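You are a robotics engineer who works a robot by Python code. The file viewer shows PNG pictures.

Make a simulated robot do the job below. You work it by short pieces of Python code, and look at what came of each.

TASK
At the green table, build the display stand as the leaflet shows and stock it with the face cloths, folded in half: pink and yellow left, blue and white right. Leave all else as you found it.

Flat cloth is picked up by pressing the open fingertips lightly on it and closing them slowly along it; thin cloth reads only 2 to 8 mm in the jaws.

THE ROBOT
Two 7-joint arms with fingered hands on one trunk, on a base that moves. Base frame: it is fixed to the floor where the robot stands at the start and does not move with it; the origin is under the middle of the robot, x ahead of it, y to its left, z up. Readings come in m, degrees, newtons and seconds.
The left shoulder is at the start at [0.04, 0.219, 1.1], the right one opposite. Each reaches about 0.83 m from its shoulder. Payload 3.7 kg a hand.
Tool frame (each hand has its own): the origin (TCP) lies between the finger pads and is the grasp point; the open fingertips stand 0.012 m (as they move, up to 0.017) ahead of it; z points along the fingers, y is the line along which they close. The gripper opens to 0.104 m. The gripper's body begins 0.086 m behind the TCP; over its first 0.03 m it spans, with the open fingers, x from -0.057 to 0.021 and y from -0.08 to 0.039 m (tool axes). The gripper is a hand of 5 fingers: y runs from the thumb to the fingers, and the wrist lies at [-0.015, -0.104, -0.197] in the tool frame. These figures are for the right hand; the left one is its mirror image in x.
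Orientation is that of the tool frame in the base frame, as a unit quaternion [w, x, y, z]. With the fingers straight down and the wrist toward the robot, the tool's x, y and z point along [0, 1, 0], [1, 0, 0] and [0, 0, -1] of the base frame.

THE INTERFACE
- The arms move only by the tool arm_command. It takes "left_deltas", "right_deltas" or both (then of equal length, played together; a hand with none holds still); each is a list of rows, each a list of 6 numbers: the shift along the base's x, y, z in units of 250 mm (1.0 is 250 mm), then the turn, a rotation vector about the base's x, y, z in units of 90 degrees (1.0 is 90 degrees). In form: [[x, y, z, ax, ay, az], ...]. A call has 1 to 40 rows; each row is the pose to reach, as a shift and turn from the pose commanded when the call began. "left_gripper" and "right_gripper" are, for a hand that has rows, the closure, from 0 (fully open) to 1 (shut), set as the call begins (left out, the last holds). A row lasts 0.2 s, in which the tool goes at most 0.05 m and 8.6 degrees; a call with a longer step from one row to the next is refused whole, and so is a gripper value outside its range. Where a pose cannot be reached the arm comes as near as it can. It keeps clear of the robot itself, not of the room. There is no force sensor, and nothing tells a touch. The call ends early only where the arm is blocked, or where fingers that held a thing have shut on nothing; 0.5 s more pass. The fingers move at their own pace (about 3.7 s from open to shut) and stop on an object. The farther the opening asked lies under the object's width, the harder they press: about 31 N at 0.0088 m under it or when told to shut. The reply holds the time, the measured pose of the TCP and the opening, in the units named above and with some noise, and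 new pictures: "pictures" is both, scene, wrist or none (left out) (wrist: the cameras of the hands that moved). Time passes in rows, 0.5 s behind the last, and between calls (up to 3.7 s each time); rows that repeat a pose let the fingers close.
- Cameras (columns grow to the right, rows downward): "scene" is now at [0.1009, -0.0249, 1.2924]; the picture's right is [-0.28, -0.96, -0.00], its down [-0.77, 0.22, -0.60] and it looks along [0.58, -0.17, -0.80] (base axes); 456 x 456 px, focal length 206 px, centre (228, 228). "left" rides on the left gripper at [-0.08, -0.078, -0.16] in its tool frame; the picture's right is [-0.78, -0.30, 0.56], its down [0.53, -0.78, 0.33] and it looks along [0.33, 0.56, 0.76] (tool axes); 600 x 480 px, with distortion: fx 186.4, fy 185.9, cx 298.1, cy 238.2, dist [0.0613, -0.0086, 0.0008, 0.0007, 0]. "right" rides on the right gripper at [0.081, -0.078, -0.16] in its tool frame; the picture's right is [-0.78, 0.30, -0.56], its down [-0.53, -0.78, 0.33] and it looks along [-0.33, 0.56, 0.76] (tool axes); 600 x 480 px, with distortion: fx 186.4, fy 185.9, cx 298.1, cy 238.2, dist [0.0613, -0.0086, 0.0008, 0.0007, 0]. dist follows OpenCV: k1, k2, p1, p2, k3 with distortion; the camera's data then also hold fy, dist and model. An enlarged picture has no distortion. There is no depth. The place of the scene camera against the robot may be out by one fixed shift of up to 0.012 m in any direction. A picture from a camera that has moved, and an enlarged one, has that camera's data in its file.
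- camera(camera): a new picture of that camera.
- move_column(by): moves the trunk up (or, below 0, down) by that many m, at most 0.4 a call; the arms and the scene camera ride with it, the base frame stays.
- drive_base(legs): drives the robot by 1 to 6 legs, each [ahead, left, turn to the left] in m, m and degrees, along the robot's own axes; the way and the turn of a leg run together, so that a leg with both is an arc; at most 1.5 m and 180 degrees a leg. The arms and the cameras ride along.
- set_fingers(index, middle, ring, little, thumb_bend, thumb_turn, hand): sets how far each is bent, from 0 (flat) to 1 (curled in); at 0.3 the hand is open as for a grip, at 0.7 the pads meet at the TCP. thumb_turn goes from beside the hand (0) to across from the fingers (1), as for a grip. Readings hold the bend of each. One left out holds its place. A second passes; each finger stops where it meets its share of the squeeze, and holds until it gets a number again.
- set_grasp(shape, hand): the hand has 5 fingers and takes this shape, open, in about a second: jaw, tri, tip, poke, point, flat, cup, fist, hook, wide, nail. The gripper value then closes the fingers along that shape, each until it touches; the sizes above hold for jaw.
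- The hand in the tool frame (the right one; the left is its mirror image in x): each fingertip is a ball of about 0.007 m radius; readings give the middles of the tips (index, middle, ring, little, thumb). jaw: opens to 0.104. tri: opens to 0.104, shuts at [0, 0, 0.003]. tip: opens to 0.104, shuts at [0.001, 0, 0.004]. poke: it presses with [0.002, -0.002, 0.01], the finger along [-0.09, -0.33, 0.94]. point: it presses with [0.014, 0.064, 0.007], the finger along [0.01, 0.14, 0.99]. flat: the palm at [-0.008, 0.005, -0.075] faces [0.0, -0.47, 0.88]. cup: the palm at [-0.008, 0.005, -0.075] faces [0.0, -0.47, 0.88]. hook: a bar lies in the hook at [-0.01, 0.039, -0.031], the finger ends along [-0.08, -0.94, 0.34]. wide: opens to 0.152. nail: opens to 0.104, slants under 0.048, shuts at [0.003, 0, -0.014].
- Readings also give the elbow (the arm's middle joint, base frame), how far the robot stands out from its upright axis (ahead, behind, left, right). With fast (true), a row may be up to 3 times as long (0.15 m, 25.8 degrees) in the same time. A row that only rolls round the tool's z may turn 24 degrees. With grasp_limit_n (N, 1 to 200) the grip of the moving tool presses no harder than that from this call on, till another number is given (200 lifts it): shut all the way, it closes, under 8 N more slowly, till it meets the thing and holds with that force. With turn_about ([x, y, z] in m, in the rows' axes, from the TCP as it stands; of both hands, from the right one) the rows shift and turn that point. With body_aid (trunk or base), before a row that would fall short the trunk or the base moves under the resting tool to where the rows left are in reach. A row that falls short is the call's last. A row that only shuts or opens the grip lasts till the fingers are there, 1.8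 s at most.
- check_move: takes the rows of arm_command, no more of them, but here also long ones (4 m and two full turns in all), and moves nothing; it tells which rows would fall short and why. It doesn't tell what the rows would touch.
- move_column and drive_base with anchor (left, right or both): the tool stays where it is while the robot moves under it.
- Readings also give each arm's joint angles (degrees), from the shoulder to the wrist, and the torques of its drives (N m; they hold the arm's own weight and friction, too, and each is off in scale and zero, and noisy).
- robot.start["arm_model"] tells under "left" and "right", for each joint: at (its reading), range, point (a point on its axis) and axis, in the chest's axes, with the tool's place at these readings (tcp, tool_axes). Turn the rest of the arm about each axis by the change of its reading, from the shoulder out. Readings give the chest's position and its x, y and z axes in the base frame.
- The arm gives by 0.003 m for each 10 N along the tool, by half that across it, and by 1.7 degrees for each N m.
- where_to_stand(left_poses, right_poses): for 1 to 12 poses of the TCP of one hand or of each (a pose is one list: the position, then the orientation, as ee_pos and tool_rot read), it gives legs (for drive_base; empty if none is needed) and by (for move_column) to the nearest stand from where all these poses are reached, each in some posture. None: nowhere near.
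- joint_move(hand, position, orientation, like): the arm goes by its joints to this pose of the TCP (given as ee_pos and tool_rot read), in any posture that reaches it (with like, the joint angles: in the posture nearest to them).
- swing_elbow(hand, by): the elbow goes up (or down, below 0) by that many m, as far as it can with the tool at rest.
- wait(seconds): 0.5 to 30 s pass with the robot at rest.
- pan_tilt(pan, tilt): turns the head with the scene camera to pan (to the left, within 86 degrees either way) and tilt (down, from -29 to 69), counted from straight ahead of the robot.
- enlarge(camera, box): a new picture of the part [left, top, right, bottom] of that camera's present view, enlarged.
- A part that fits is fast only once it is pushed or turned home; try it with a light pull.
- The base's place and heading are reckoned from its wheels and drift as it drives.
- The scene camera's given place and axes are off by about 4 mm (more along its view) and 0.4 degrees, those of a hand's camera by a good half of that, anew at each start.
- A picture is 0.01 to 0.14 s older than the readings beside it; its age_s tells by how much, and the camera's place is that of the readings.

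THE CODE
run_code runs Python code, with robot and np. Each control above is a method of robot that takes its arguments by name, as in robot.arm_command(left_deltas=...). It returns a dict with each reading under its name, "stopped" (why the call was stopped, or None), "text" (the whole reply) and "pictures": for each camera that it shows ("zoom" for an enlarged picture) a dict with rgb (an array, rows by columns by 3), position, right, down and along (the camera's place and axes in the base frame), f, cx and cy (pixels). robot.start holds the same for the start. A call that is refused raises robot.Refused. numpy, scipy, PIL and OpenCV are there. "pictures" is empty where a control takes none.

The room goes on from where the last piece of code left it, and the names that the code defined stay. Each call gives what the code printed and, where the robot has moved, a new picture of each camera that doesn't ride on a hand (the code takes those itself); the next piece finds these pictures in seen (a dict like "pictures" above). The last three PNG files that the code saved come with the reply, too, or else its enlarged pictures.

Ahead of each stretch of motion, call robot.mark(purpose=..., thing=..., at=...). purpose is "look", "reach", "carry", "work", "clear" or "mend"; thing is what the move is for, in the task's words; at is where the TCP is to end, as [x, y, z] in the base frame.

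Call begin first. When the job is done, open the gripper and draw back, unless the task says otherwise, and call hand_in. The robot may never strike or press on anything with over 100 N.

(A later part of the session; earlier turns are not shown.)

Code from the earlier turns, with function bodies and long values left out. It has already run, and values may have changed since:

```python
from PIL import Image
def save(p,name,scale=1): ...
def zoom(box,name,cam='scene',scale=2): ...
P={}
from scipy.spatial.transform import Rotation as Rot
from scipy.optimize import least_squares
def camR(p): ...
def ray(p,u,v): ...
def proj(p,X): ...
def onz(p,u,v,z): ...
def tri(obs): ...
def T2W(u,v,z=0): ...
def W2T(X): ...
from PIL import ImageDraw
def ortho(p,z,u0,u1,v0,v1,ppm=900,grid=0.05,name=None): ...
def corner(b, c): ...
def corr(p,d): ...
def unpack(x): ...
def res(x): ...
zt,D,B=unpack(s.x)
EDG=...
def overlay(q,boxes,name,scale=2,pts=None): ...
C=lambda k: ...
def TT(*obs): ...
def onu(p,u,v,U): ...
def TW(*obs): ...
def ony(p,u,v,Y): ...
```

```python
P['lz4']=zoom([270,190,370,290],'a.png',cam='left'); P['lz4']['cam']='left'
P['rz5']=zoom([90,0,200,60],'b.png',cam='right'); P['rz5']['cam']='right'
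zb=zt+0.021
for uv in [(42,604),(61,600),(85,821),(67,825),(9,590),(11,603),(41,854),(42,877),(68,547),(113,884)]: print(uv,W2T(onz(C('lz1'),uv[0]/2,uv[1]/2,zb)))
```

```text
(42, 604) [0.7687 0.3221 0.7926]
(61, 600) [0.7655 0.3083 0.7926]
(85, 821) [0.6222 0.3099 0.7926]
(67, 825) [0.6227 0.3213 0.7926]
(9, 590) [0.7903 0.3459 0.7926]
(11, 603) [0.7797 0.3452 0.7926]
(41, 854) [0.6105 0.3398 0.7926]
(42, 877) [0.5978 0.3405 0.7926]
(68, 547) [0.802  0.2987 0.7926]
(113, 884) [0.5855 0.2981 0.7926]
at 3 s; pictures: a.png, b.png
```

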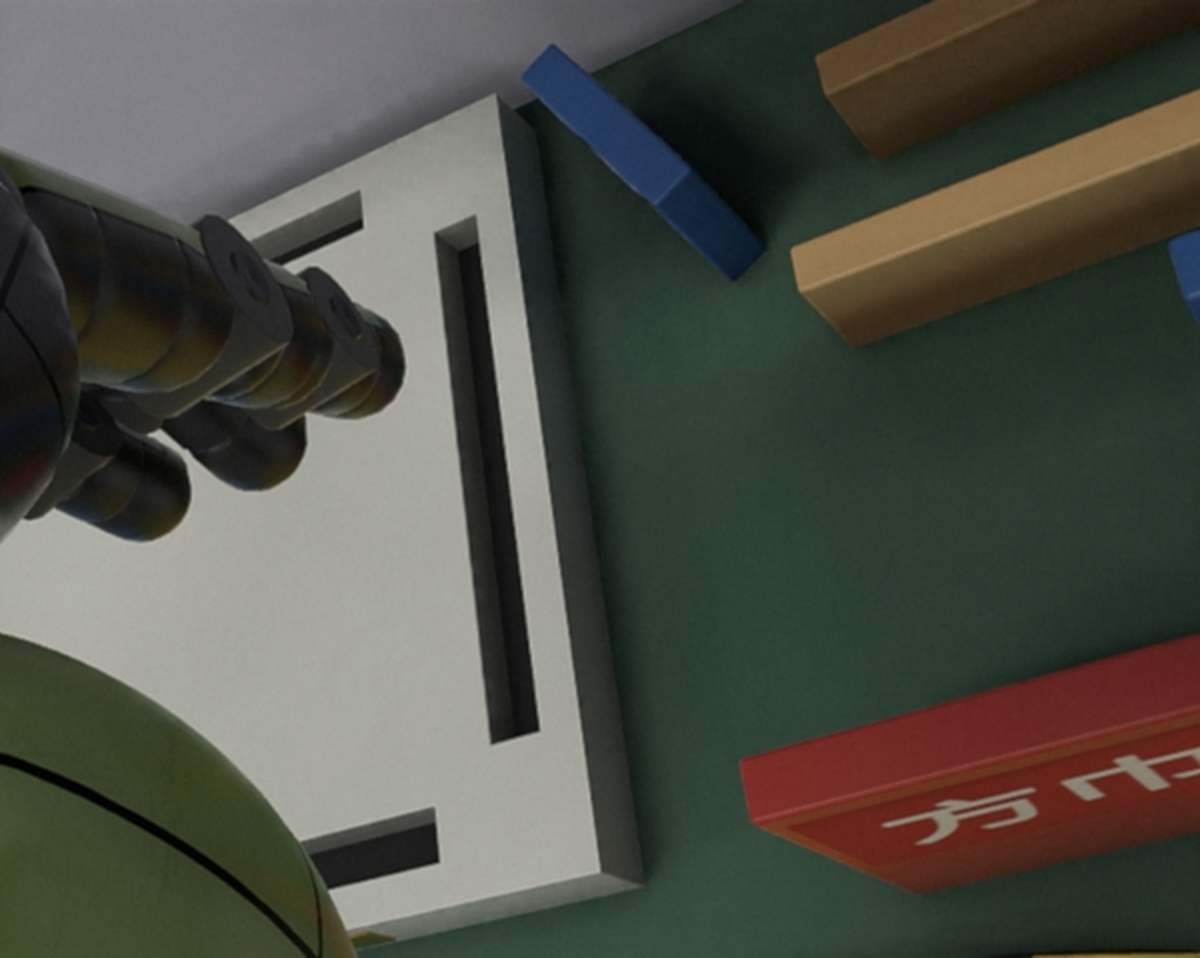

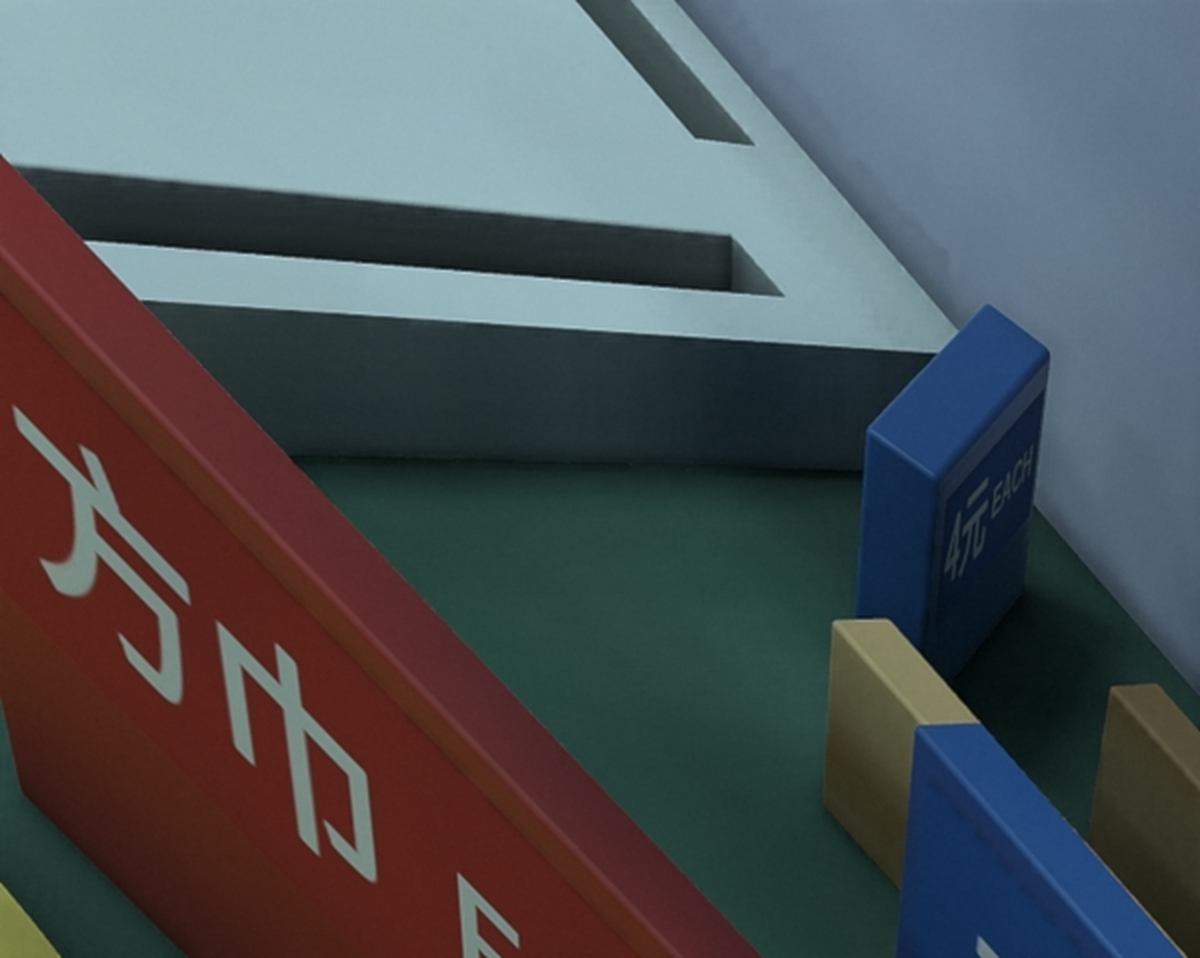

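```python
def q2R(q): return Rot.from_quat([q[1],q[2],q[3],q[0]]).as_matrix()
def R2q(R):
    q=Rot.from_matrix(R).as_quat(); return [float(q[3]),float(q[0]),float(q[1]),float(q[2])]
r=robot.camera(camera='left'); print(r.keys()); print(r['text'])
P['rz6']=zoom([270,190,400,290],'a.png',cam='right'); P['rz6']['cam']='right'
P['rz7']=zoom([250,230,400,370],'b.png',cam='right'); P['rz7']['cam']='right'
Rl=q2R([-0.002,0.705,0.709,0.0]); pl=np.array([0.5876,0.0687,0.9875])
def intool(p,u,v,Rt,pt,X):
    o,d=ray(p,u,v); o=Rt.T@(o-pt); d=Rt.T@d; return o+d*(X-o[0])/d[0]
for uv,X in [((245,272),-.016),((340,315),-.014),((365,370),-.0054)]: print(intool(P['lz4'],uv[0]/2,uv[1]/2,Rl,pl,X))
```

```text
dict_keys(['stopped', 'text', 'taken', 'pictures'])
taken
[-0.016   0.049  -0.0309]
[-0.014   0.0573 -0.007 ]
[-0.0054  0.0653  0.0139]
at 3 s; pictures: a.png, b.png
```

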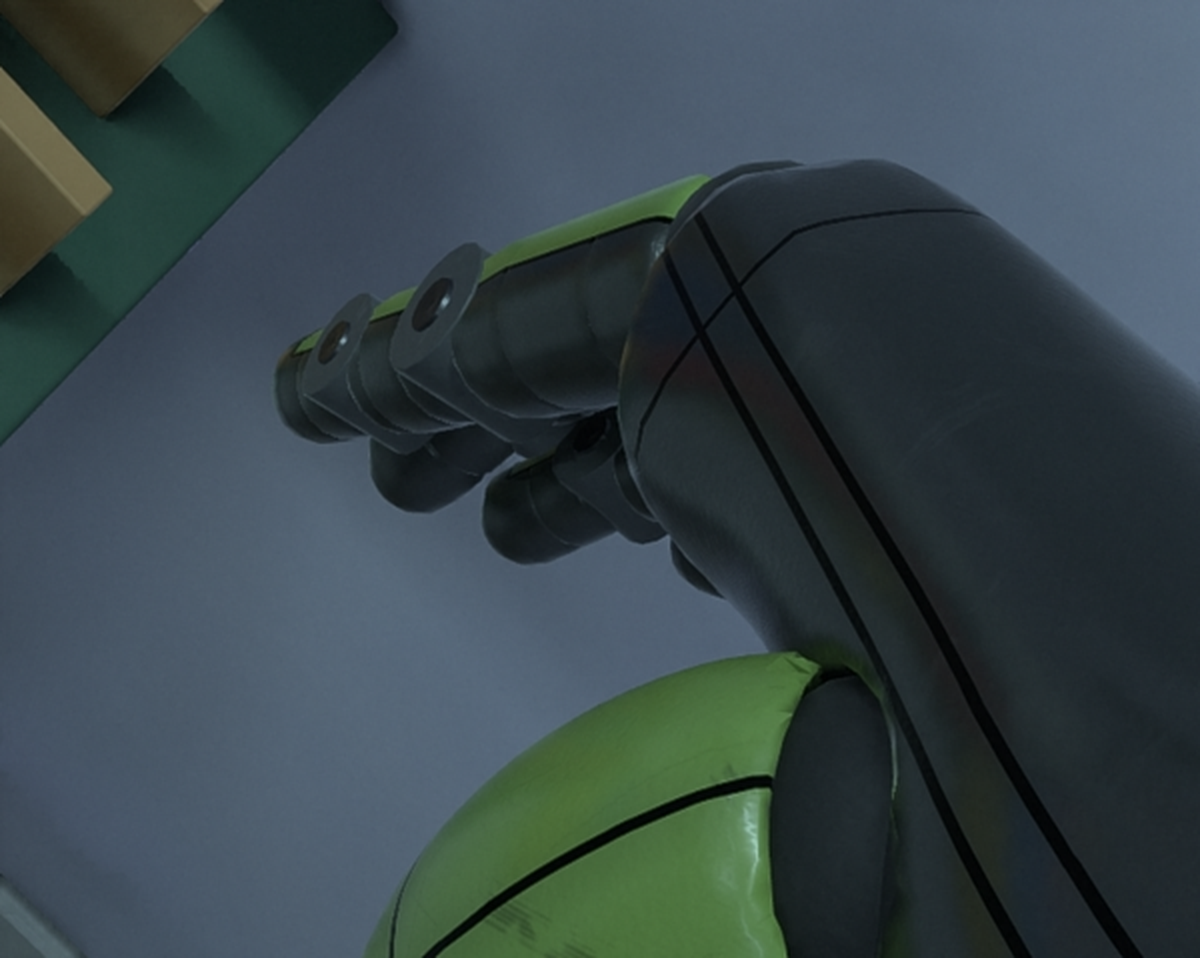

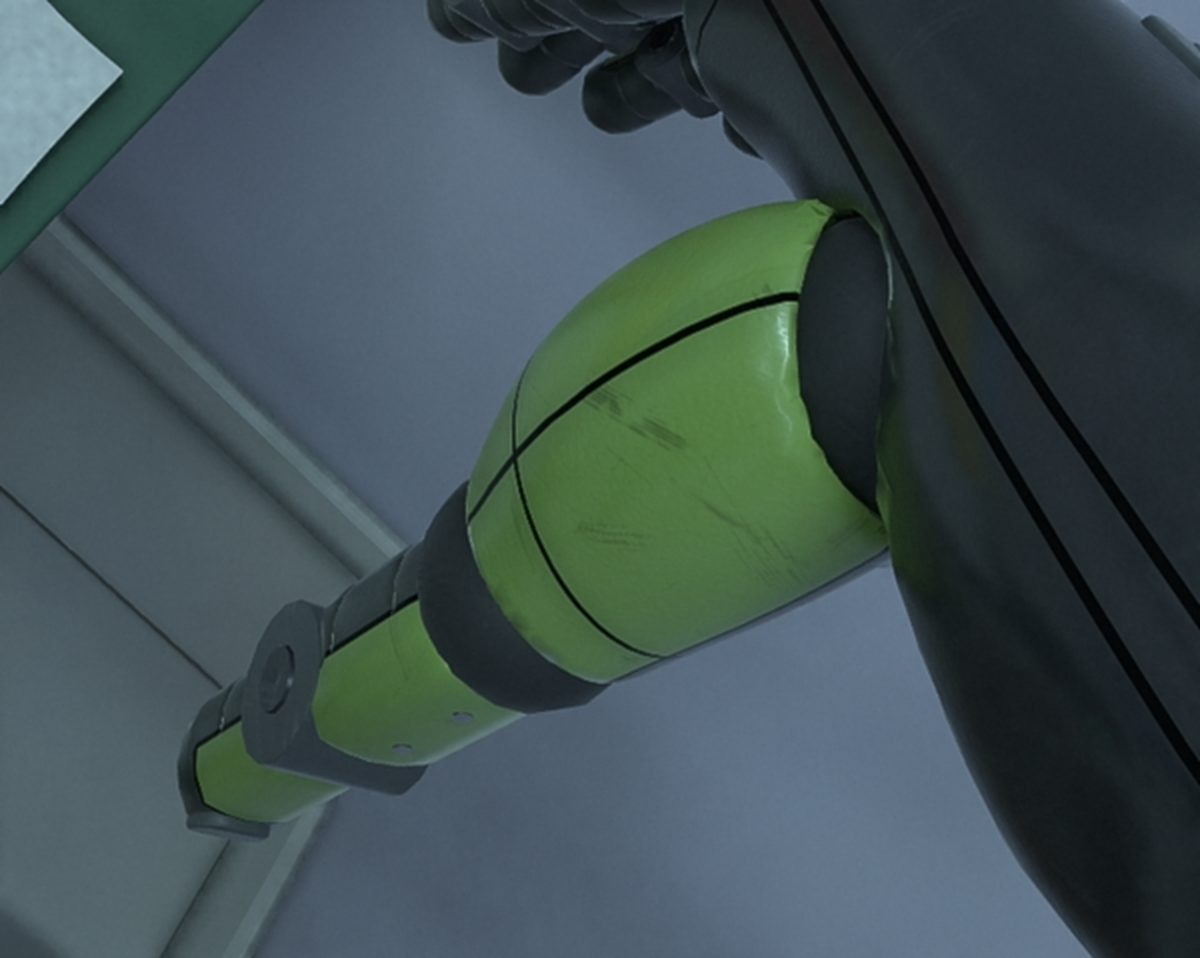

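```python
AM=robot.start['arm_model']
def fk(side,q,full=False):
    m=AM[side]; R=np.eye(3); t=np.zeros(3); pts=[];axs=[]
    for i in range(7):
        a=np.array(m['axis'][i]);a=a/np.linalg.norm(a); p=np.array(m['point'][i]); pts.append(R@p+t); axs.append(R@a)
        Ri=Rot.from_rotvec(a*np.radians(q[i]-m['at'][i])).as_matrix()
        t=R@(p-Ri@p)+t; R=R@Ri
    tcp=R@np.array(m['tcp'])+t; Rt=R@np.array(m['tool_axes']).T
    return (tcp,Rt,np.array(pts),np.array(axs)) if full else (tcp,Rt)
def ik(side,p,R,q0=None,w=0.00005):
    m=AM[side]; lo,hi=np.array(m['range']).T
    if q0 is None: q0=np.array([55,30,-30,70,50,-60,40.])
    f=lambda q:np.r_[fk(side,q)[0]-p,0.2*Rot.from_matrix(fk(side,q)[1]@R.T).as_rotvec(),w*(q-q0)]
    s=least_squares(f,np.clip(q0,lo+3,hi-3),bounds=(lo+2,hi-2)); return s.x,np.linalg.norm(s.fun[:6])
RD=np.array([[0,1,0],[1,0,0],[0,0,-1.]]).T
def RT(yaw=0,pitch=0,roll=0):
    # tool orientation in the table frame; pitch>0: fingers lean toward tool +y; roll about tool y
    return Rot.from_euler('z',yaw,degrees=True).as_matrix()@RD@Rot.from_euler('x',-pitch,degrees=True).as_matrix()@Rot.from_euler('y',roll,degrees=True).as_matrix()
print(RT(0,15))
for s_ in ['left','right']: print(fk(s_,robot.start[s_+'_joint angles'])[0])
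def reach(side,stand,p,R,zc=1.1):
    q,e=ik(side,np.array([p[0]-stand[0],p[1]-stand[1],p[2]-zc]),R); pts=fk(side,q,True)[2]+[stand[0],stand[1],zc]
    return q.round(0),round(e,4),pts[3].round(2)
A=(0.08,0.12);Bs=(0.12,0.62)
for nm,side,st,p,R in [('RH','left',A,(.565,.114,.835),RT()),('BH','right',A,(.63,.022,.835),RT()),('D1','left',A,(.615,-.086,.81),RT()),('D2','left',A,(.69,-.07,.81),RT()),('D2','right',A,(.69,-.07,.81),RT()),('D3','right',(0.12,.15),(.79,-.03,.81),RT(0,20)),
 ('RHs','left',Bs,(.767,.772,.87),RT()),('BHs','right',Bs,(.767,.467,.87),RT()),('DL','left',Bs,(.694,.925,.84),RT(-90)),('DM','right',Bs,(.694,.62,.84),RT(90)),('DR','right',Bs,(.694,.315,.84),RT(90))]:
    print(nm,side,*reach(side,st,p,R))
```

```text
[[ 0.      0.9659  0.2588]
 [ 1.      0.      0.    ]
 [ 0.      0.2588 -0.9659]]
[ 0.5847  0.0718 -0.11  ]
[ 0.3678 -0.3144 -0.125 ]
RH left [  53.   11.  -60.  104.   20. -101.   63.] 0.0001 [0.37 0.39 0.92]
BH right [ 53.  24. -52.  99.  27. -90.  51.] 0.0001 [ 0.36 -0.21  0.93]
D1 left [ 76. -21. -89.  50.  39. -75.  78.] 0.0057 [0.4  0.21 1.03]
D2 left [ 78. -21. -89.  37.  44. -62.  68.] 0.0211 [0.4  0.21 1.04]
D2 right [ 52.  31. -47.  85.  33. -76.  37.] 0.0 [ 0.35 -0.25  0.94]
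D3 right [ 46.  26. -44.  82.  13. -56.  42.] 0.0001 [ 0.38 -0.2   0.91]
RHs left [ 63.  22. -49.  75.  34. -80.  36.] 0.0 [0.43 0.95 0.98]
BHs right [ 63.  23. -49.  75.  35. -80.  36.] 0.0 [0.43 0.29 0.98]
DL left [  65.   30.  -29.   41.   77. -102.  -88.] 0.0003 [0.42 0.99 1.  ]
DM right [ 64.   5. -41.  52.  72. -85. -58.] 0.0002 [0.45 0.39 0.98]
DR right [  65.   30.  -29.   41.   77. -102.  -89.] 0.0003 [0.42 0.25 1.  ]
at 3 s; pictures: none, as the robot has not moved
```

```python
src=r'''
from scipy.interpolate import PchipInterpolator
from scipy.ndimage import map_coordinates, gaussian_filter
def Rz(a): return Rot.from_euler('z',a,degrees=True).as_matrix()
def w2t(X): return G['R']@np.array(X,float)+G['t']
def t2w(X): return G['R'].T@(np.array(X,float)-G['t'])
def toT(p,cam,cal=True):
    q={k:p[k] for k in p if k in('rgb','f','cx','cy','fy','dist')}; q['cam']=cam
    R=G['R']@camR(p); q['position']=w2t(p['position']); q['right'],q['down'],q['along']=R.T
    return corr(q,CAL[cam]) if cal else q
def shot(cam,box=None):
    if box is None: p=robot.camera(camera=cam)['pictures'][cam]
    else: p=robot.enlarge(camera=cam,box=[int(round(b)) for b in box])['pictures']['zoom']
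    q=toT(p,cam); q['raw']=toT(p,cam,False)
    if cam!='scene': q['tool']=pose(cam)
    return q
def boxaround(q,X,size):
    c=proj(q,X).mean(0); H,W=q['rgb'].shape[:2]; w=size; h=size*H/W
    l=np.clip(c[0]-w/2,0,W-w); t=np.clip(c[1]-h/2,0,H-h); return [l,t,l+w,t+h]
def upd(r):
    if 'left_ee_pos' in r: S.update({k:v for k,v in r.items() if k!='pictures'})
    if r.get('stopped'): print('STOPPED:',r['stopped'])
    return r
def pose(h): return w2t(S[h+'_ee_pos']),G['R']@q2R(S[h+'_tool_rot'])
def ypr(R):
    M=R@RD.T; e=Rot.from_matrix(M).as_euler('ZYX',degrees=True); return np.array([e[0],-e[1],e[2]])
def show(hs=('left','right')):
    for h in hs:
        p,R=pose(h); print(h,'T',p.round(4),'ypr',ypr(R).round(2),'w',S[h+'_width'],'q',S[h+'_joint angles'],'elbow',w2t(S[h+'_elbow']).round(2))
def plan(p0,R0,wps,step,astep):
    ps=[p0]+[np.array(w[0],float) for w in wps]; Rs=[R0]
    for w in wps: Rs.append(Rs[-1] if (len(w)<2 or w[1] is None) else w[1])
    rv=np.array([Rot.from_matrix(R@R0.T).as_rotvec() for R in Rs]); ps=np.array(ps)
    d=[max(np.linalg.norm(ps[i+1]-ps[i])/step,np.degrees(np.linalg.norm(rv[i+1]-rv[i]))/astep,1e-3) for i in range(len(wps))]
    s=np.r_[0,np.cumsum(d)]; f=PchipInterpolator(s/s[-1],np.c_[ps-p0,rv]); return f,s[-1]
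def ease(n):
    v=np.ones(n)
    if n>=4: v[0]=.5; v[-1]=.4; v[-2]=.8
    elif n>=2: v[-1]=.6
    return np.cumsum(v)/v.sum()
def mkrows(L=None,R=None,step=.035,astep=6.,nmin=1,hold=0):
    fs={}
    for h,w in (('left',L),('right',R)):
        if w is not None: fs[h]=plan(*pose(h),w,step,astep)
    n=max(nmin,int(np.ceil(max(f[1] for f in fs.values())))+1)
    while True:
        out={};ok=True
        for h,(f,_) in fs.items():
            y=f(ease(n)); dd=np.diff(np.r_[np.zeros((1,6)),y],axis=0)
            if np.linalg.norm(dd[:,:3],axis=1).max()>.048 or np.degrees(np.linalg.norm(dd[:,3:],axis=1)).max()>8.2: ok=False
            rows=np.c_[y[:,:3]@G['R']/.25,y[:,3:]@G['R']/(np.pi/2)]
            out[h+'_deltas']=np.r_[rows,np.repeat(rows[-1:],hold,0)].round(6).tolist()
        if ok: return out
        n+=1
def move(L=None,R=None,gl=None,gr=None,step=.035,astep=6.,nmin=1,hold=0,quiet=False,**kw):
    a=mkrows(L,R,step,astep,nmin,hold)
    if gl is not None: a['left_gripper']=gl
    if gr is not None: a['right_gripper']=gr
    r=upd(robot.arm_command(**a,**kw))
    if not quiet: show([h for h,w in(('left',L),('right',R)) if w is not None])
    return r
def check(L=None,R=None):
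    a=mkrows(L,R); print(robot.check_move(**a)['text'])
def mv(h,wps,g=None,**kw):
    return move(L=wps,gl=g,**kw) if h=='left' else move(R=wps,gr=g,**kw)
def rel(h,d=(0,0,0),rv=(0,0,0),about=None,n=2,g=None,hold=0,quiet=False,**kw):
    p,R=pose(h); rows=[]
    for s in ease(n):
        v=np.radians(rv)*s; dp=np.array(d,float)*s
        if about is not None: dp=dp+(Rot.from_rotvec(v).apply(p-about)-(p-about))
        rows.append(np.r_[dp@G['R']/.25,v@G['R']/(np.pi/2)].round(6).tolist())
    a={h+'_deltas':rows+[rows[-1]]*hold}
    if g is not None: a[h+'_gripper']=g
    r=upd(robot.arm_command(**a,**kw))
    if not quiet: show([h])
    return r
def mark(purpose,thing,at): robot.mark(purpose=purpose,thing=thing,at=[round(float(x),4) for x in t2w(at)])
def tips(h):
    p,R=pose(h); return p+np.array(S[h+'_fingertips'])@R.T
# ---------- rigid models: origin at the middle of the bottom face; x thickness, y length, z up
def body(u,v,z,yaw,L,T,H,rx=0,ry=0): return dict(p=np.array([u,v,z],float),R=Rot.from_euler('ZYX',[yaw,ry,rx],degrees=True).as_matrix(),dim=np.array([T,L,H],float))
def lc(dim,c): return np.array([{'F':-1,'B':1}[c[1]]*dim[0]/2,{'L':1,'R':-1}[c[0]]*dim[1]/2,dim[2]*(c[2]=='t')])
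def cw(b,c): return b['p']+b['R']@lc(b['dim'],c)
def ledges(b):
    E=[(lc(b['dim'],a),lc(b['dim'],c)) for a,c in EDG]
    for x,y,sx,sy in b.get('slots',{}).values():
        z=b['dim'][2]; c=[np.array([x+i*sx/2,y+j*sy/2,z]) for i,j in((-1,-1),(1,-1),(1,1),(-1,1))]
        E+=[(c[i],c[(i+1)%4]) for i in range(4)]
    return E
def hidden(o,X,bs,eps=.0006):
    hid=np.zeros(len(X),bool)
    for b in bs:
        ol=b['R'].T@(o-b['p']); Xl=(X-b['p'])@b['R']; d=Xl-ol; d[np.abs(d)<1e-9]=1e-9
        lo=np.array([-b['dim'][0]/2,-b['dim'][1]/2,0])+eps; hi=np.array([b['dim'][0]/2,b['dim'][1]/2,b['dim'][2]])-eps
        t1=(lo-ol)/d;t2=(hi-ol)/d; tn=np.minimum(t1,t2).max(1); tf=np.maximum(t1,t2).min(1)
        hid|=(tn<tf)&(tn<1)&(tf>0)
    return hid
def caphid(o,X,caps):
    hid=np.zeros(len(X),bool); d=X-o; Ln=np.linalg.norm(d,axis=1); d=d/Ln[:,None]
    for A,B_,r in caps:
        for s in np.linspace(0,1,max(2,int(np.linalg.norm(B_-A)/(r*.5)))):
            c=A+(B_-A)*s-o; t=np.clip(d@c,0,Ln); hid|=np.linalg.norm(c-d*t[:,None],axis=1)<r
    return hid
def handcaps(h):
    p,R=pose(h); m=1 if h=='right' else -1; F=lambda x,y,z:p+R@np.array([x*m,y,z]); tp=tips(h)
    c=[(tp[i],F(x,.028,-.07),.011) for i,x in enumerate((.008,-.011,-.028,-.045))]
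    c+=[(tp[4],F(0,-.03,-.085),.012),((tp[4]+F(0,-.03,-.085))/2,F(0,-.03,-.085),.018)]
    c+=[(F(x,.02,-.08),F(x,-.04,-.125),.026) for x in(0,-.035)]+[(F(-.015,-.045,-.125),F(-.015,-.104,-.197),.045)]
    return c
def smooth(q):
    if 'sm' not in q: q['sm']=np.stack([gaussian_filter(np.sqrt(np.asarray(q['rgb'][...,i],float)+4),.7) for i in range(3)],-1)
    return q['sm']
def measure(q,b,occ,w,sp=7,thr=.08,skip=()):
    sm=smooth(q);H,W=sm.shape[:2];o=np.array(q['position']);out=[]
    for ei,(A,B_) in enumerate(ledges(b)):
        if ei in skip: continue
        Aw=b['p']+b['R']@A;Bw=b['p']+b['R']@B_
        if min((Aw-o)@q['along'],(Bw-o)@q['along'])<.02: continue
        ab=proj(q,[Aw,Bw]);ln=np.linalg.norm(ab[1]-ab[0])
        if ln<9: continue
        n=int(min(max(2,ln/sp),150)); s=np.linspace(4/ln,1-4/ln,n); X=Aw+s[:,None]*(Bw-Aw)
        uv=proj(q,X); t=proj(q,X+1e-4*(Bw-Aw))-uv; t/=np.linalg.norm(t,axis=1)[:,None]; nn=np.c_[-t[:,1],t[:,0]]
        ok=(uv[:,0]>w+3)&(uv[:,0]<W-w-3)&(uv[:,1]>w+3)&(uv[:,1]<H-w-3)&~hidden(o,X,[b],.0002)&~hidden(o,X,[x for x in occ if x is not b],.0004)
        if q.get('caps'): ok&=~caphid(o,X,q['caps'])
        if not ok.any(): continue
        s,uv,t,nn=s[ok],uv[ok],t[ok],nn[ok]; ds=np.arange(-w-1,w+1.01,.25)
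        pts=uv[:,None,None,:]+ds[None,:,None,None]*nn[:,None,None,:]+np.arange(-3,3.1)[None,None,:,None]*t[:,None,None,:]-.5
        pr=np.stack([map_coordinates(sm[...,i],[pts[...,1],pts[...,0]],order=1,mode='nearest').mean(2) for i in range(3)],-1)
        g=np.linalg.norm(pr[:,4:]-pr[:,:-4],axis=2); dd=ds[2:-2]
        for i in range(len(s)):
            gi=g[i]; pk=np.where((gi[1:-1]>=gi[:-2])&(gi[1:-1]>gi[2:])&(gi[1:-1]>max(thr,.3*gi.max())))[0]+1
            if not len(pk): continue
            j=pk[np.argmax(gi[pk]*np.exp(-(dd[pk]/w)**2))]; a,c=max(j-3,0),min(j+4,len(dd)); ww=np.maximum(gi[a:c]-.6*gi[j],0); d=(ww*dd[a:c]).sum()/ww.sum()
            out.append((ei,s[i],*(uv[i]+d*nn[i]),*nn[i],min(1,gi[j]/.5)))
    return np.array(out).reshape(-1,7)
def eres(q,b,m):
    if not len(m): return np.zeros(0)
    E=np.array(ledges(b))[m[:,0].astype(int)]; X=(E[:,0]+m[:,1:2]*(E[:,1]-E[:,0]))@b['R'].T+b['p']
    return ((proj(q,X)-m[:,2:4])*m[:,4:6]).sum(1)*m[:,6]
def bmove(b,d):
    c=dict(b); c['p']=b['p']+d[:3]; c['R']=Rot.from_rotvec(d[3:6]).as_matrix()@b['R']; return c
def cmove(q,d,c):
    # move a camera by a shift and a turn about the point c
    r=dict(q); Rd=Rot.from_rotvec(d[3:6]).as_matrix(); r['position']=c+Rd@(np.array(q['position'])-c)+d[:3]
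    r['right'],r['down'],r['along']=(Rd@camR(q)).T; return r
def efit(build,x0,prior,ws=(10,6,3,2),verbose=True):
    # build(x)->list of (picture,[bodies to fit],[occluders])
    x=np.array(x0,float);x0=x.copy();prior=np.array(prior,float)
    for w in ws:
        sc=build(x); ms=[[measure(q,b,occ,w*q.get('ws',1),skip=b.get('skip',())) for b in bs] for q,bs,occ in sc]
        def f(y):
            xx=x0+y*prior
            return np.concatenate([eres(q,b,m)/max(.35,w/5) for (q,bs,occ),mm in zip(build(xx),ms) for b,m in zip(bs,mm)]+[y])
        s=least_squares(f,(x-x0)/prior,loss='cauchy' if w<5 else 'soft_l1',diff_step=None,max_nfev=15); x=x0+s.x*prior
    r=s.fun[:-len(x)]*max(.35,w/5)
    if verbose: print('edge fit: n',len(r),'median px',np.median(np.abs(r)).round(2),'inl',(np.abs(r)<1).mean().round(2))
    global LASTM; LASTM=ms
    return x
def ov(q,bs,name,scale=2,pts=None,ms=None,gain=1.):
    I=Image.fromarray(np.clip(255*(np.asarray(q['rgb'])/255.)**(1/gain),0,255).astype('uint8')); I=I.resize((int(I.width*scale),int(I.height*scale)),Image.LANCZOS); d=ImageDraw.Draw(I,'RGBA'); o=np.array(q['position'])
    for b in bs:
        for A,B_ in ledges(b):
            X=np.linspace(A,B_,24)@b['R'].T+b['p']; h=hidden(o,X,bs,.0003)|((X-o)@q['along']<.02); uv=proj(q,X)*scale
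            for i in range(0,23,2):
                if not(h[i] or h[i+1]) and np.abs(uv[i:i+2]).max()<4000: d.line([tuple(uv[i]),tuple(uv[i+1])],fill=(0,255,255,200))
    if pts is not None:
        for x in proj(q,pts)*scale: d.ellipse([x[0]-3,x[1]-3,x[0]+3,x[1]+3],outline=(255,0,255,255))
    if ms is not None:
        for m in ms:
            for x in m[:,2:4]*scale: d.point(tuple(x),fill=(255,255,0,255))
    if name: I.save(name)
    return I
'''
open('lib.py','w').write(src); exec(src)
G={'R':Rz(15),'t':np.zeros(3)}; CAL={'scene':np.zeros(6),'left':np.zeros(6),'right':np.zeros(6)}; S={}
upd(r) ; S.update({k:v for k,v in robot.start.items() if k!='pictures'}); S['left_ee_pos']=[0.5876,0.0687,0.9875]; S['right_ee_pos']=[0.371,-0.317,0.9717]
show()
M={n:body(b[0],b[1],zt,b[2],b[3],b[4],b[5]) for n,b in B.items()}
def slots(W=.0125,pitch=.305,hl=.246,dl=.145,xb=.091,xf=-.09,rl=.175,tl=.062,yr=.04,yt=-.097,xd=0,yh=0):
    s={}
    for n,c in (('l',pitch/2),('r',-pitch/2)):
        s['H'+n]=(xb,c+yh,W,hl); s['R'+n]=(xf,c+yr,W,rl); s['T'+n]=(xf,c+yt,W,tl)
    for n,c in (('l',pitch),('m',0),('r',-pitch)): s['D'+n]=(xd,c,dl,W)
    return s
M['SB']['slots']=slots()
PT={k:toT(corr(P[k],D[P[k]['cam']]),P[k]['cam']) for k in P}
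ov(PT['lz4'],list(M.values()),'a.png'); ov(PT['s1'],list(M.values()),'b.png',3)
```

```text
left T [0.5498 0.2184 0.9875] ypr [15.32 -0.16  0.16] w 0.1037 q [78.7, 18.5, -56.7, 87.1, 43.6, -97.9, 51.8] elbow [0.25 0.38 1.05]
right T [ 0.4404 -0.2102  0.9717] ypr [15.32 -0.16  0.32] w 0.1037 q [9.9, 101.4, 2.0, 137.0, 78.2, -65.1, 52.3] elbow [ 0.18 -0.5   1.17]
at 3 s; pictures: a.png, b.png
```

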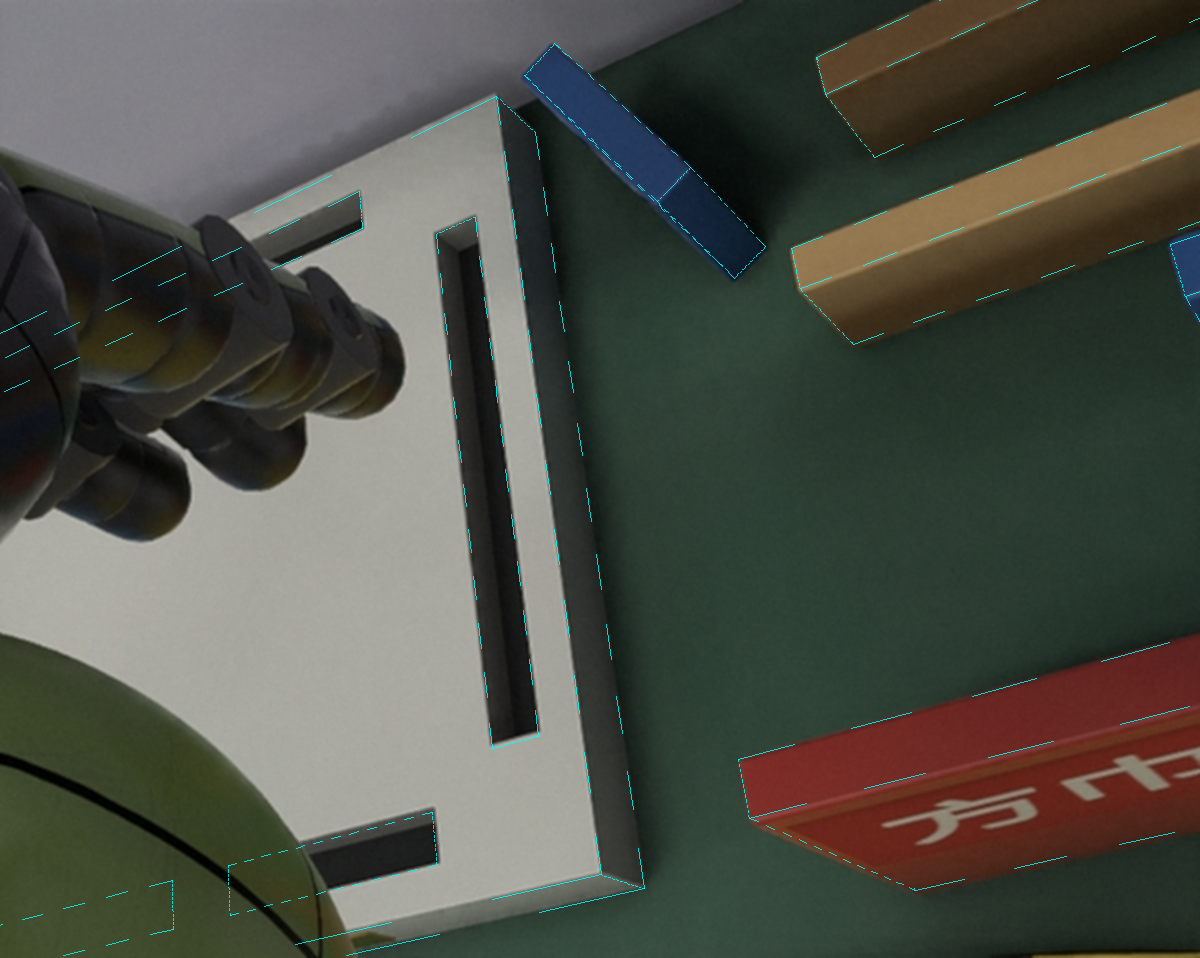

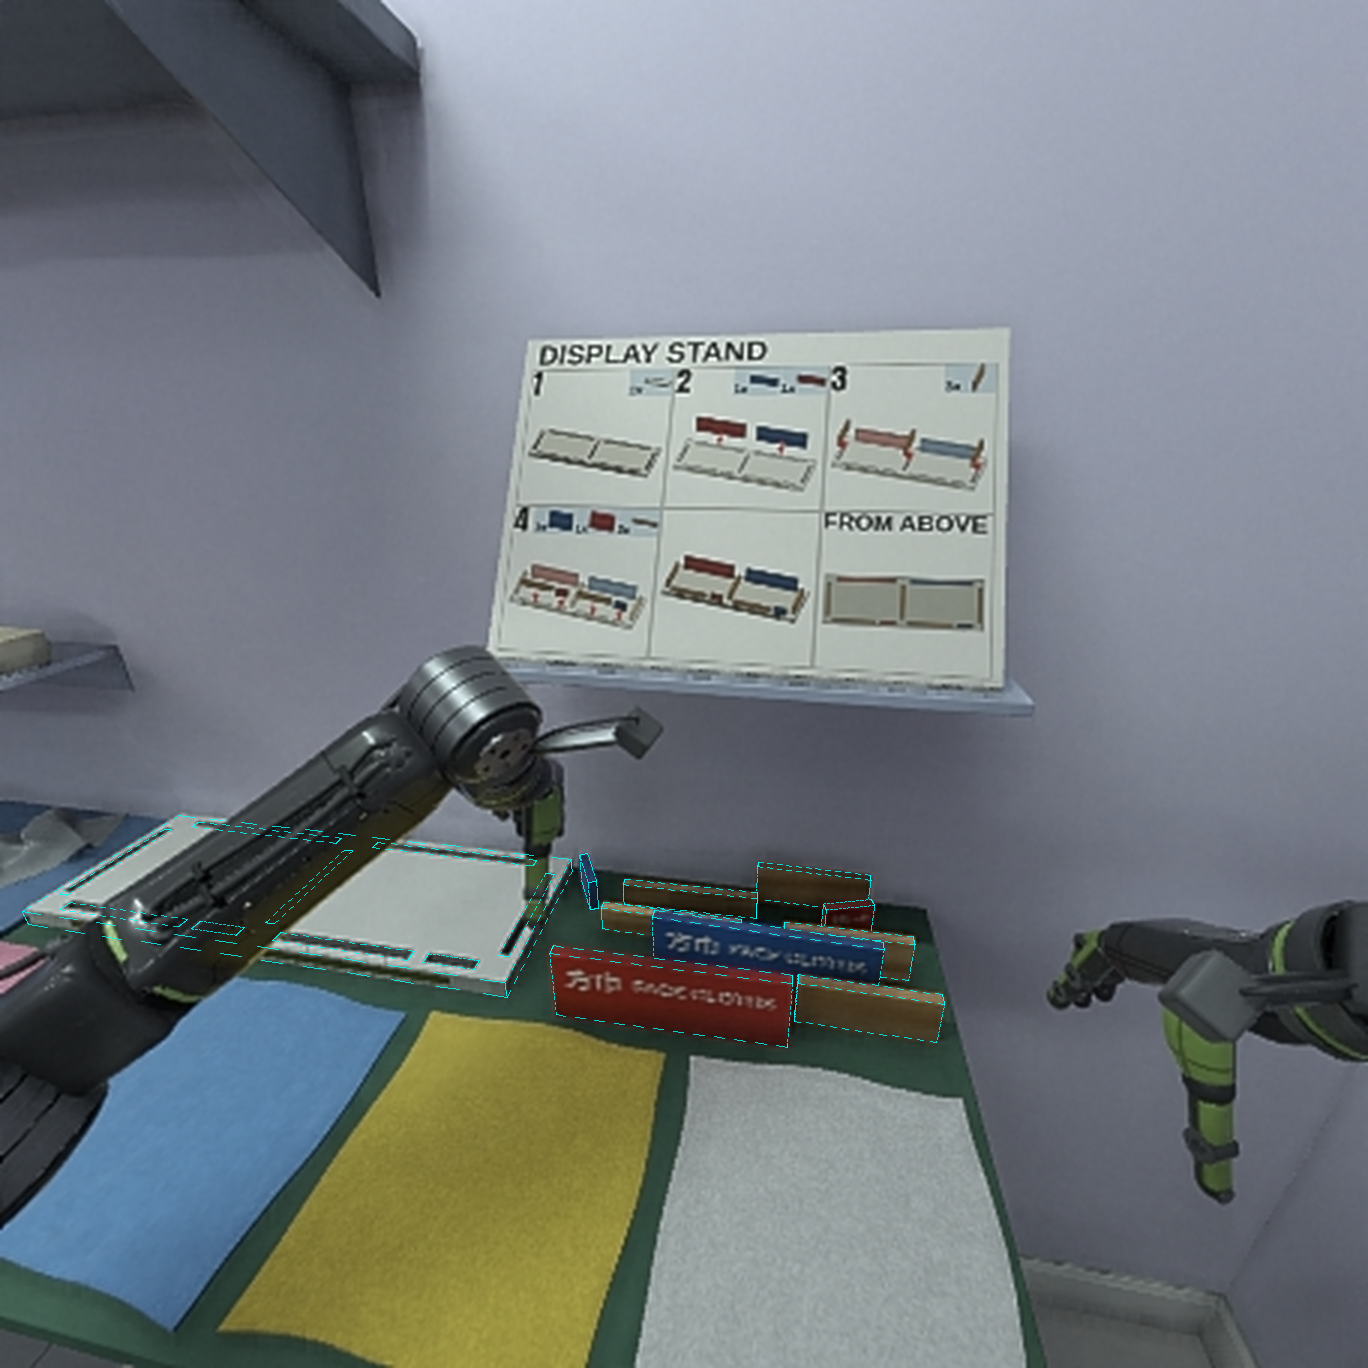

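```python
def view(cam,boxes,caps=True):
    qs=[shot(cam,b) for b in boxes]
    if caps:
        cp=handcaps('left')+handcaps('right')
        for h in('left','right'):
            pts=fk(h,S[h+'_joint angles'],True)[2]; Rc=np.array(S['chest axes']).T; pts=[w2t(np.array(S['chest position'])+Rc@x) for x in pts]
            cp+=[(pts[3],pts[5],.06),(pts[2],pts[3],.065)]
        for q in qs: q['caps']=[c for c in cp if not caphid(np.array(q['position']),np.array([q['position']])+1e-4,[c])[0]]
    return qs
def tiles(cam,X,size,margin=8):
    q=shot(cam); uv=proj(q,X); H,W=q['rgb'].shape[:2]; w=size;h=size*H/W
    uv=uv[((np.array(X)-q['position'])@q['along']>.02)&(uv[:,0]>0)&(uv[:,0]<W)&(uv[:,1]>0)&(uv[:,1]<H)]; out=[]
    while len(uv):
        i=np.argmin(uv[:,0]); near=uv[uv[:,0]<uv[i,0]+w-2*margin]; best=None
        for t in np.linspace(uv[i,1]-h+margin+.1,uv[i,1]-margin-.1,12):
            c=((near[:,1]>=t+margin)&(near[:,1]<=t+h-margin)).sum()
            if best is None or c>best[0]: best=(c,t)
        l=uv[i,0]-margin-.1;t=best[1]; ins=(uv[:,0]<=l+w-margin)&(uv[:,1]>=t+margin)&(uv[:,1]<=t+h-margin); ins[i]=True
        c=(uv[ins].min(0)+uv[ins].max(0))/2; l=np.clip(c[0]-w/2,0,W-w);t=np.clip(c[1]-h/2,0,H-h); out.append([l,t,l+w,t+h]); uv=uv[~ins]
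    return out
def bpts(bs,n=6): return np.concatenate([np.linspace(A,B_,n)@b['R'].T+b['p'] for b in bs for A,B_ in ledges(b)])
V={}
parts=[n for n in M if n!='SB']
V['L0']=view('left',tiles('left',bpts(list(M.values())),130)); V['R0']=view('right',tiles('right',bpts(list(M.values())),120))
print(len(V['L0']),len(V['R0']))
b=M['RH']; Rg=RT(1.0); pg=b['p']+np.array([-.0195,0,0]); pg[2]=.886
check(L=[(pg,Rg)])
mark('reach','red header',pg)
r=move(L=[(pg+[-.003,.02,.04],RT(4)),(pg,Rg)],gl=.56,step=.025)
print(S['left_bend'],S['left_fingertips'])
q=shot('left'); ov(q,list(M.values()),'a.png')
```

```text
10 9
every row is in reach
left fingertips at the last pose, as now bent (base frame): [[0.626, -0.054, 0.884], [0.631, -0.038, 0.883], [0.637, -0.022, 0.887], [0.637, -0.006, 0.906], [0.514, -0.02, 0.885]]
left T [0.5615 0.1154 0.8874] ypr [ 1.1  -0.09  0.07] w 0.0459 q [69.5, 9.4, -63.4, 83.4, 37.7, -84.6, 47.8] elbow [0.26 0.33 1.  ]
[0.52, 0.53, 0.52, 0.53, 0.52, 1.0] [[-0.0055, 0.0301, 0.0035], [0.0115, 0.0303, 0.0038], [0.0271, 0.0305, -0.0004], [0.0425, 0.0317, -0.0117], [0.0005, -0.0313, 0.0033]]
at 5 s; pictures: scene, a.png
```

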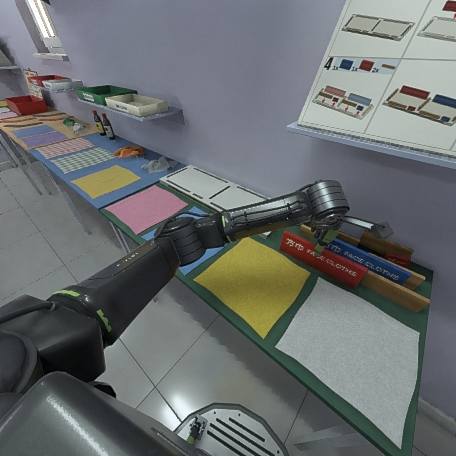

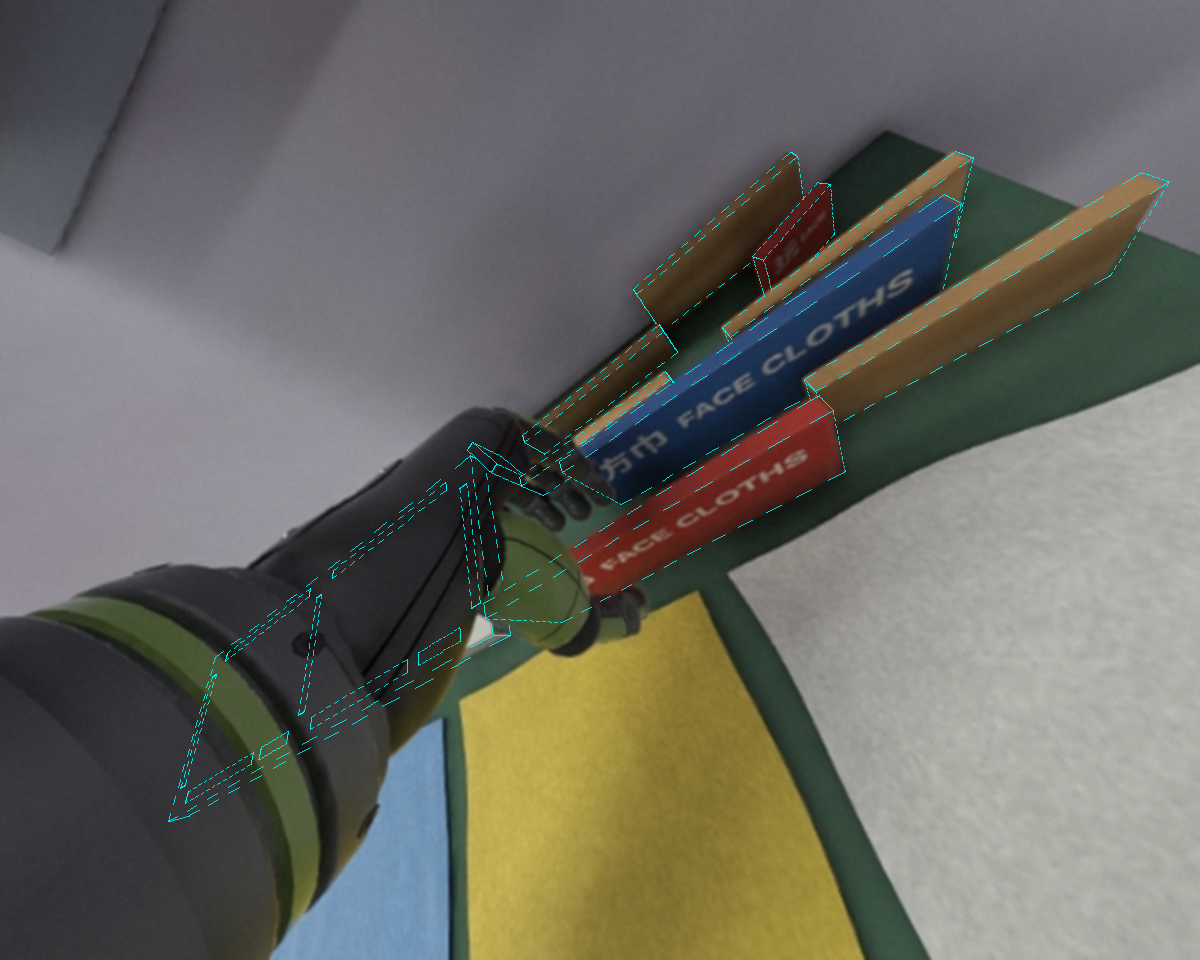

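```python
q=shot('left'); z=shot('left',boxaround(q,[pose('left')[0]],130)); ov(z,[],'a.png',pts=tips('left'),gain=1.5)
q=shot('right'); print(proj(q,tips('left'))); z2=shot('right',boxaround(q,[pose('left')[0]+[0,0,.03]],150)); ov(z2,[],'b.png',pts=tips('left'),gain=1.5)
q=shot('scene'); z3=shot('scene',boxaround(q,[pose('left')[0]+[0,0,.03]],76)); ov(z3,[],'c.png',pts=tips('left'),gain=1.5)
V['L1']=view('left',tiles('left',bpts([M[n] for n in parts]),130)); V['S1']=view('scene',tiles('scene',bpts(list(M.values())),80)); print(len(V['L1']),len(V['S1']))
V['L1w']=[shot('left',[0,0,150,150])]
```

```text
[[170.0388  68.4893]
 [160.2917  57.885 ]
 [150.9257  44.4151]
 [141.4233  24.3178]
 [123.1365  66.5821]]
8 8
at 5 s; pictures: a.png, b.png, c.png
```

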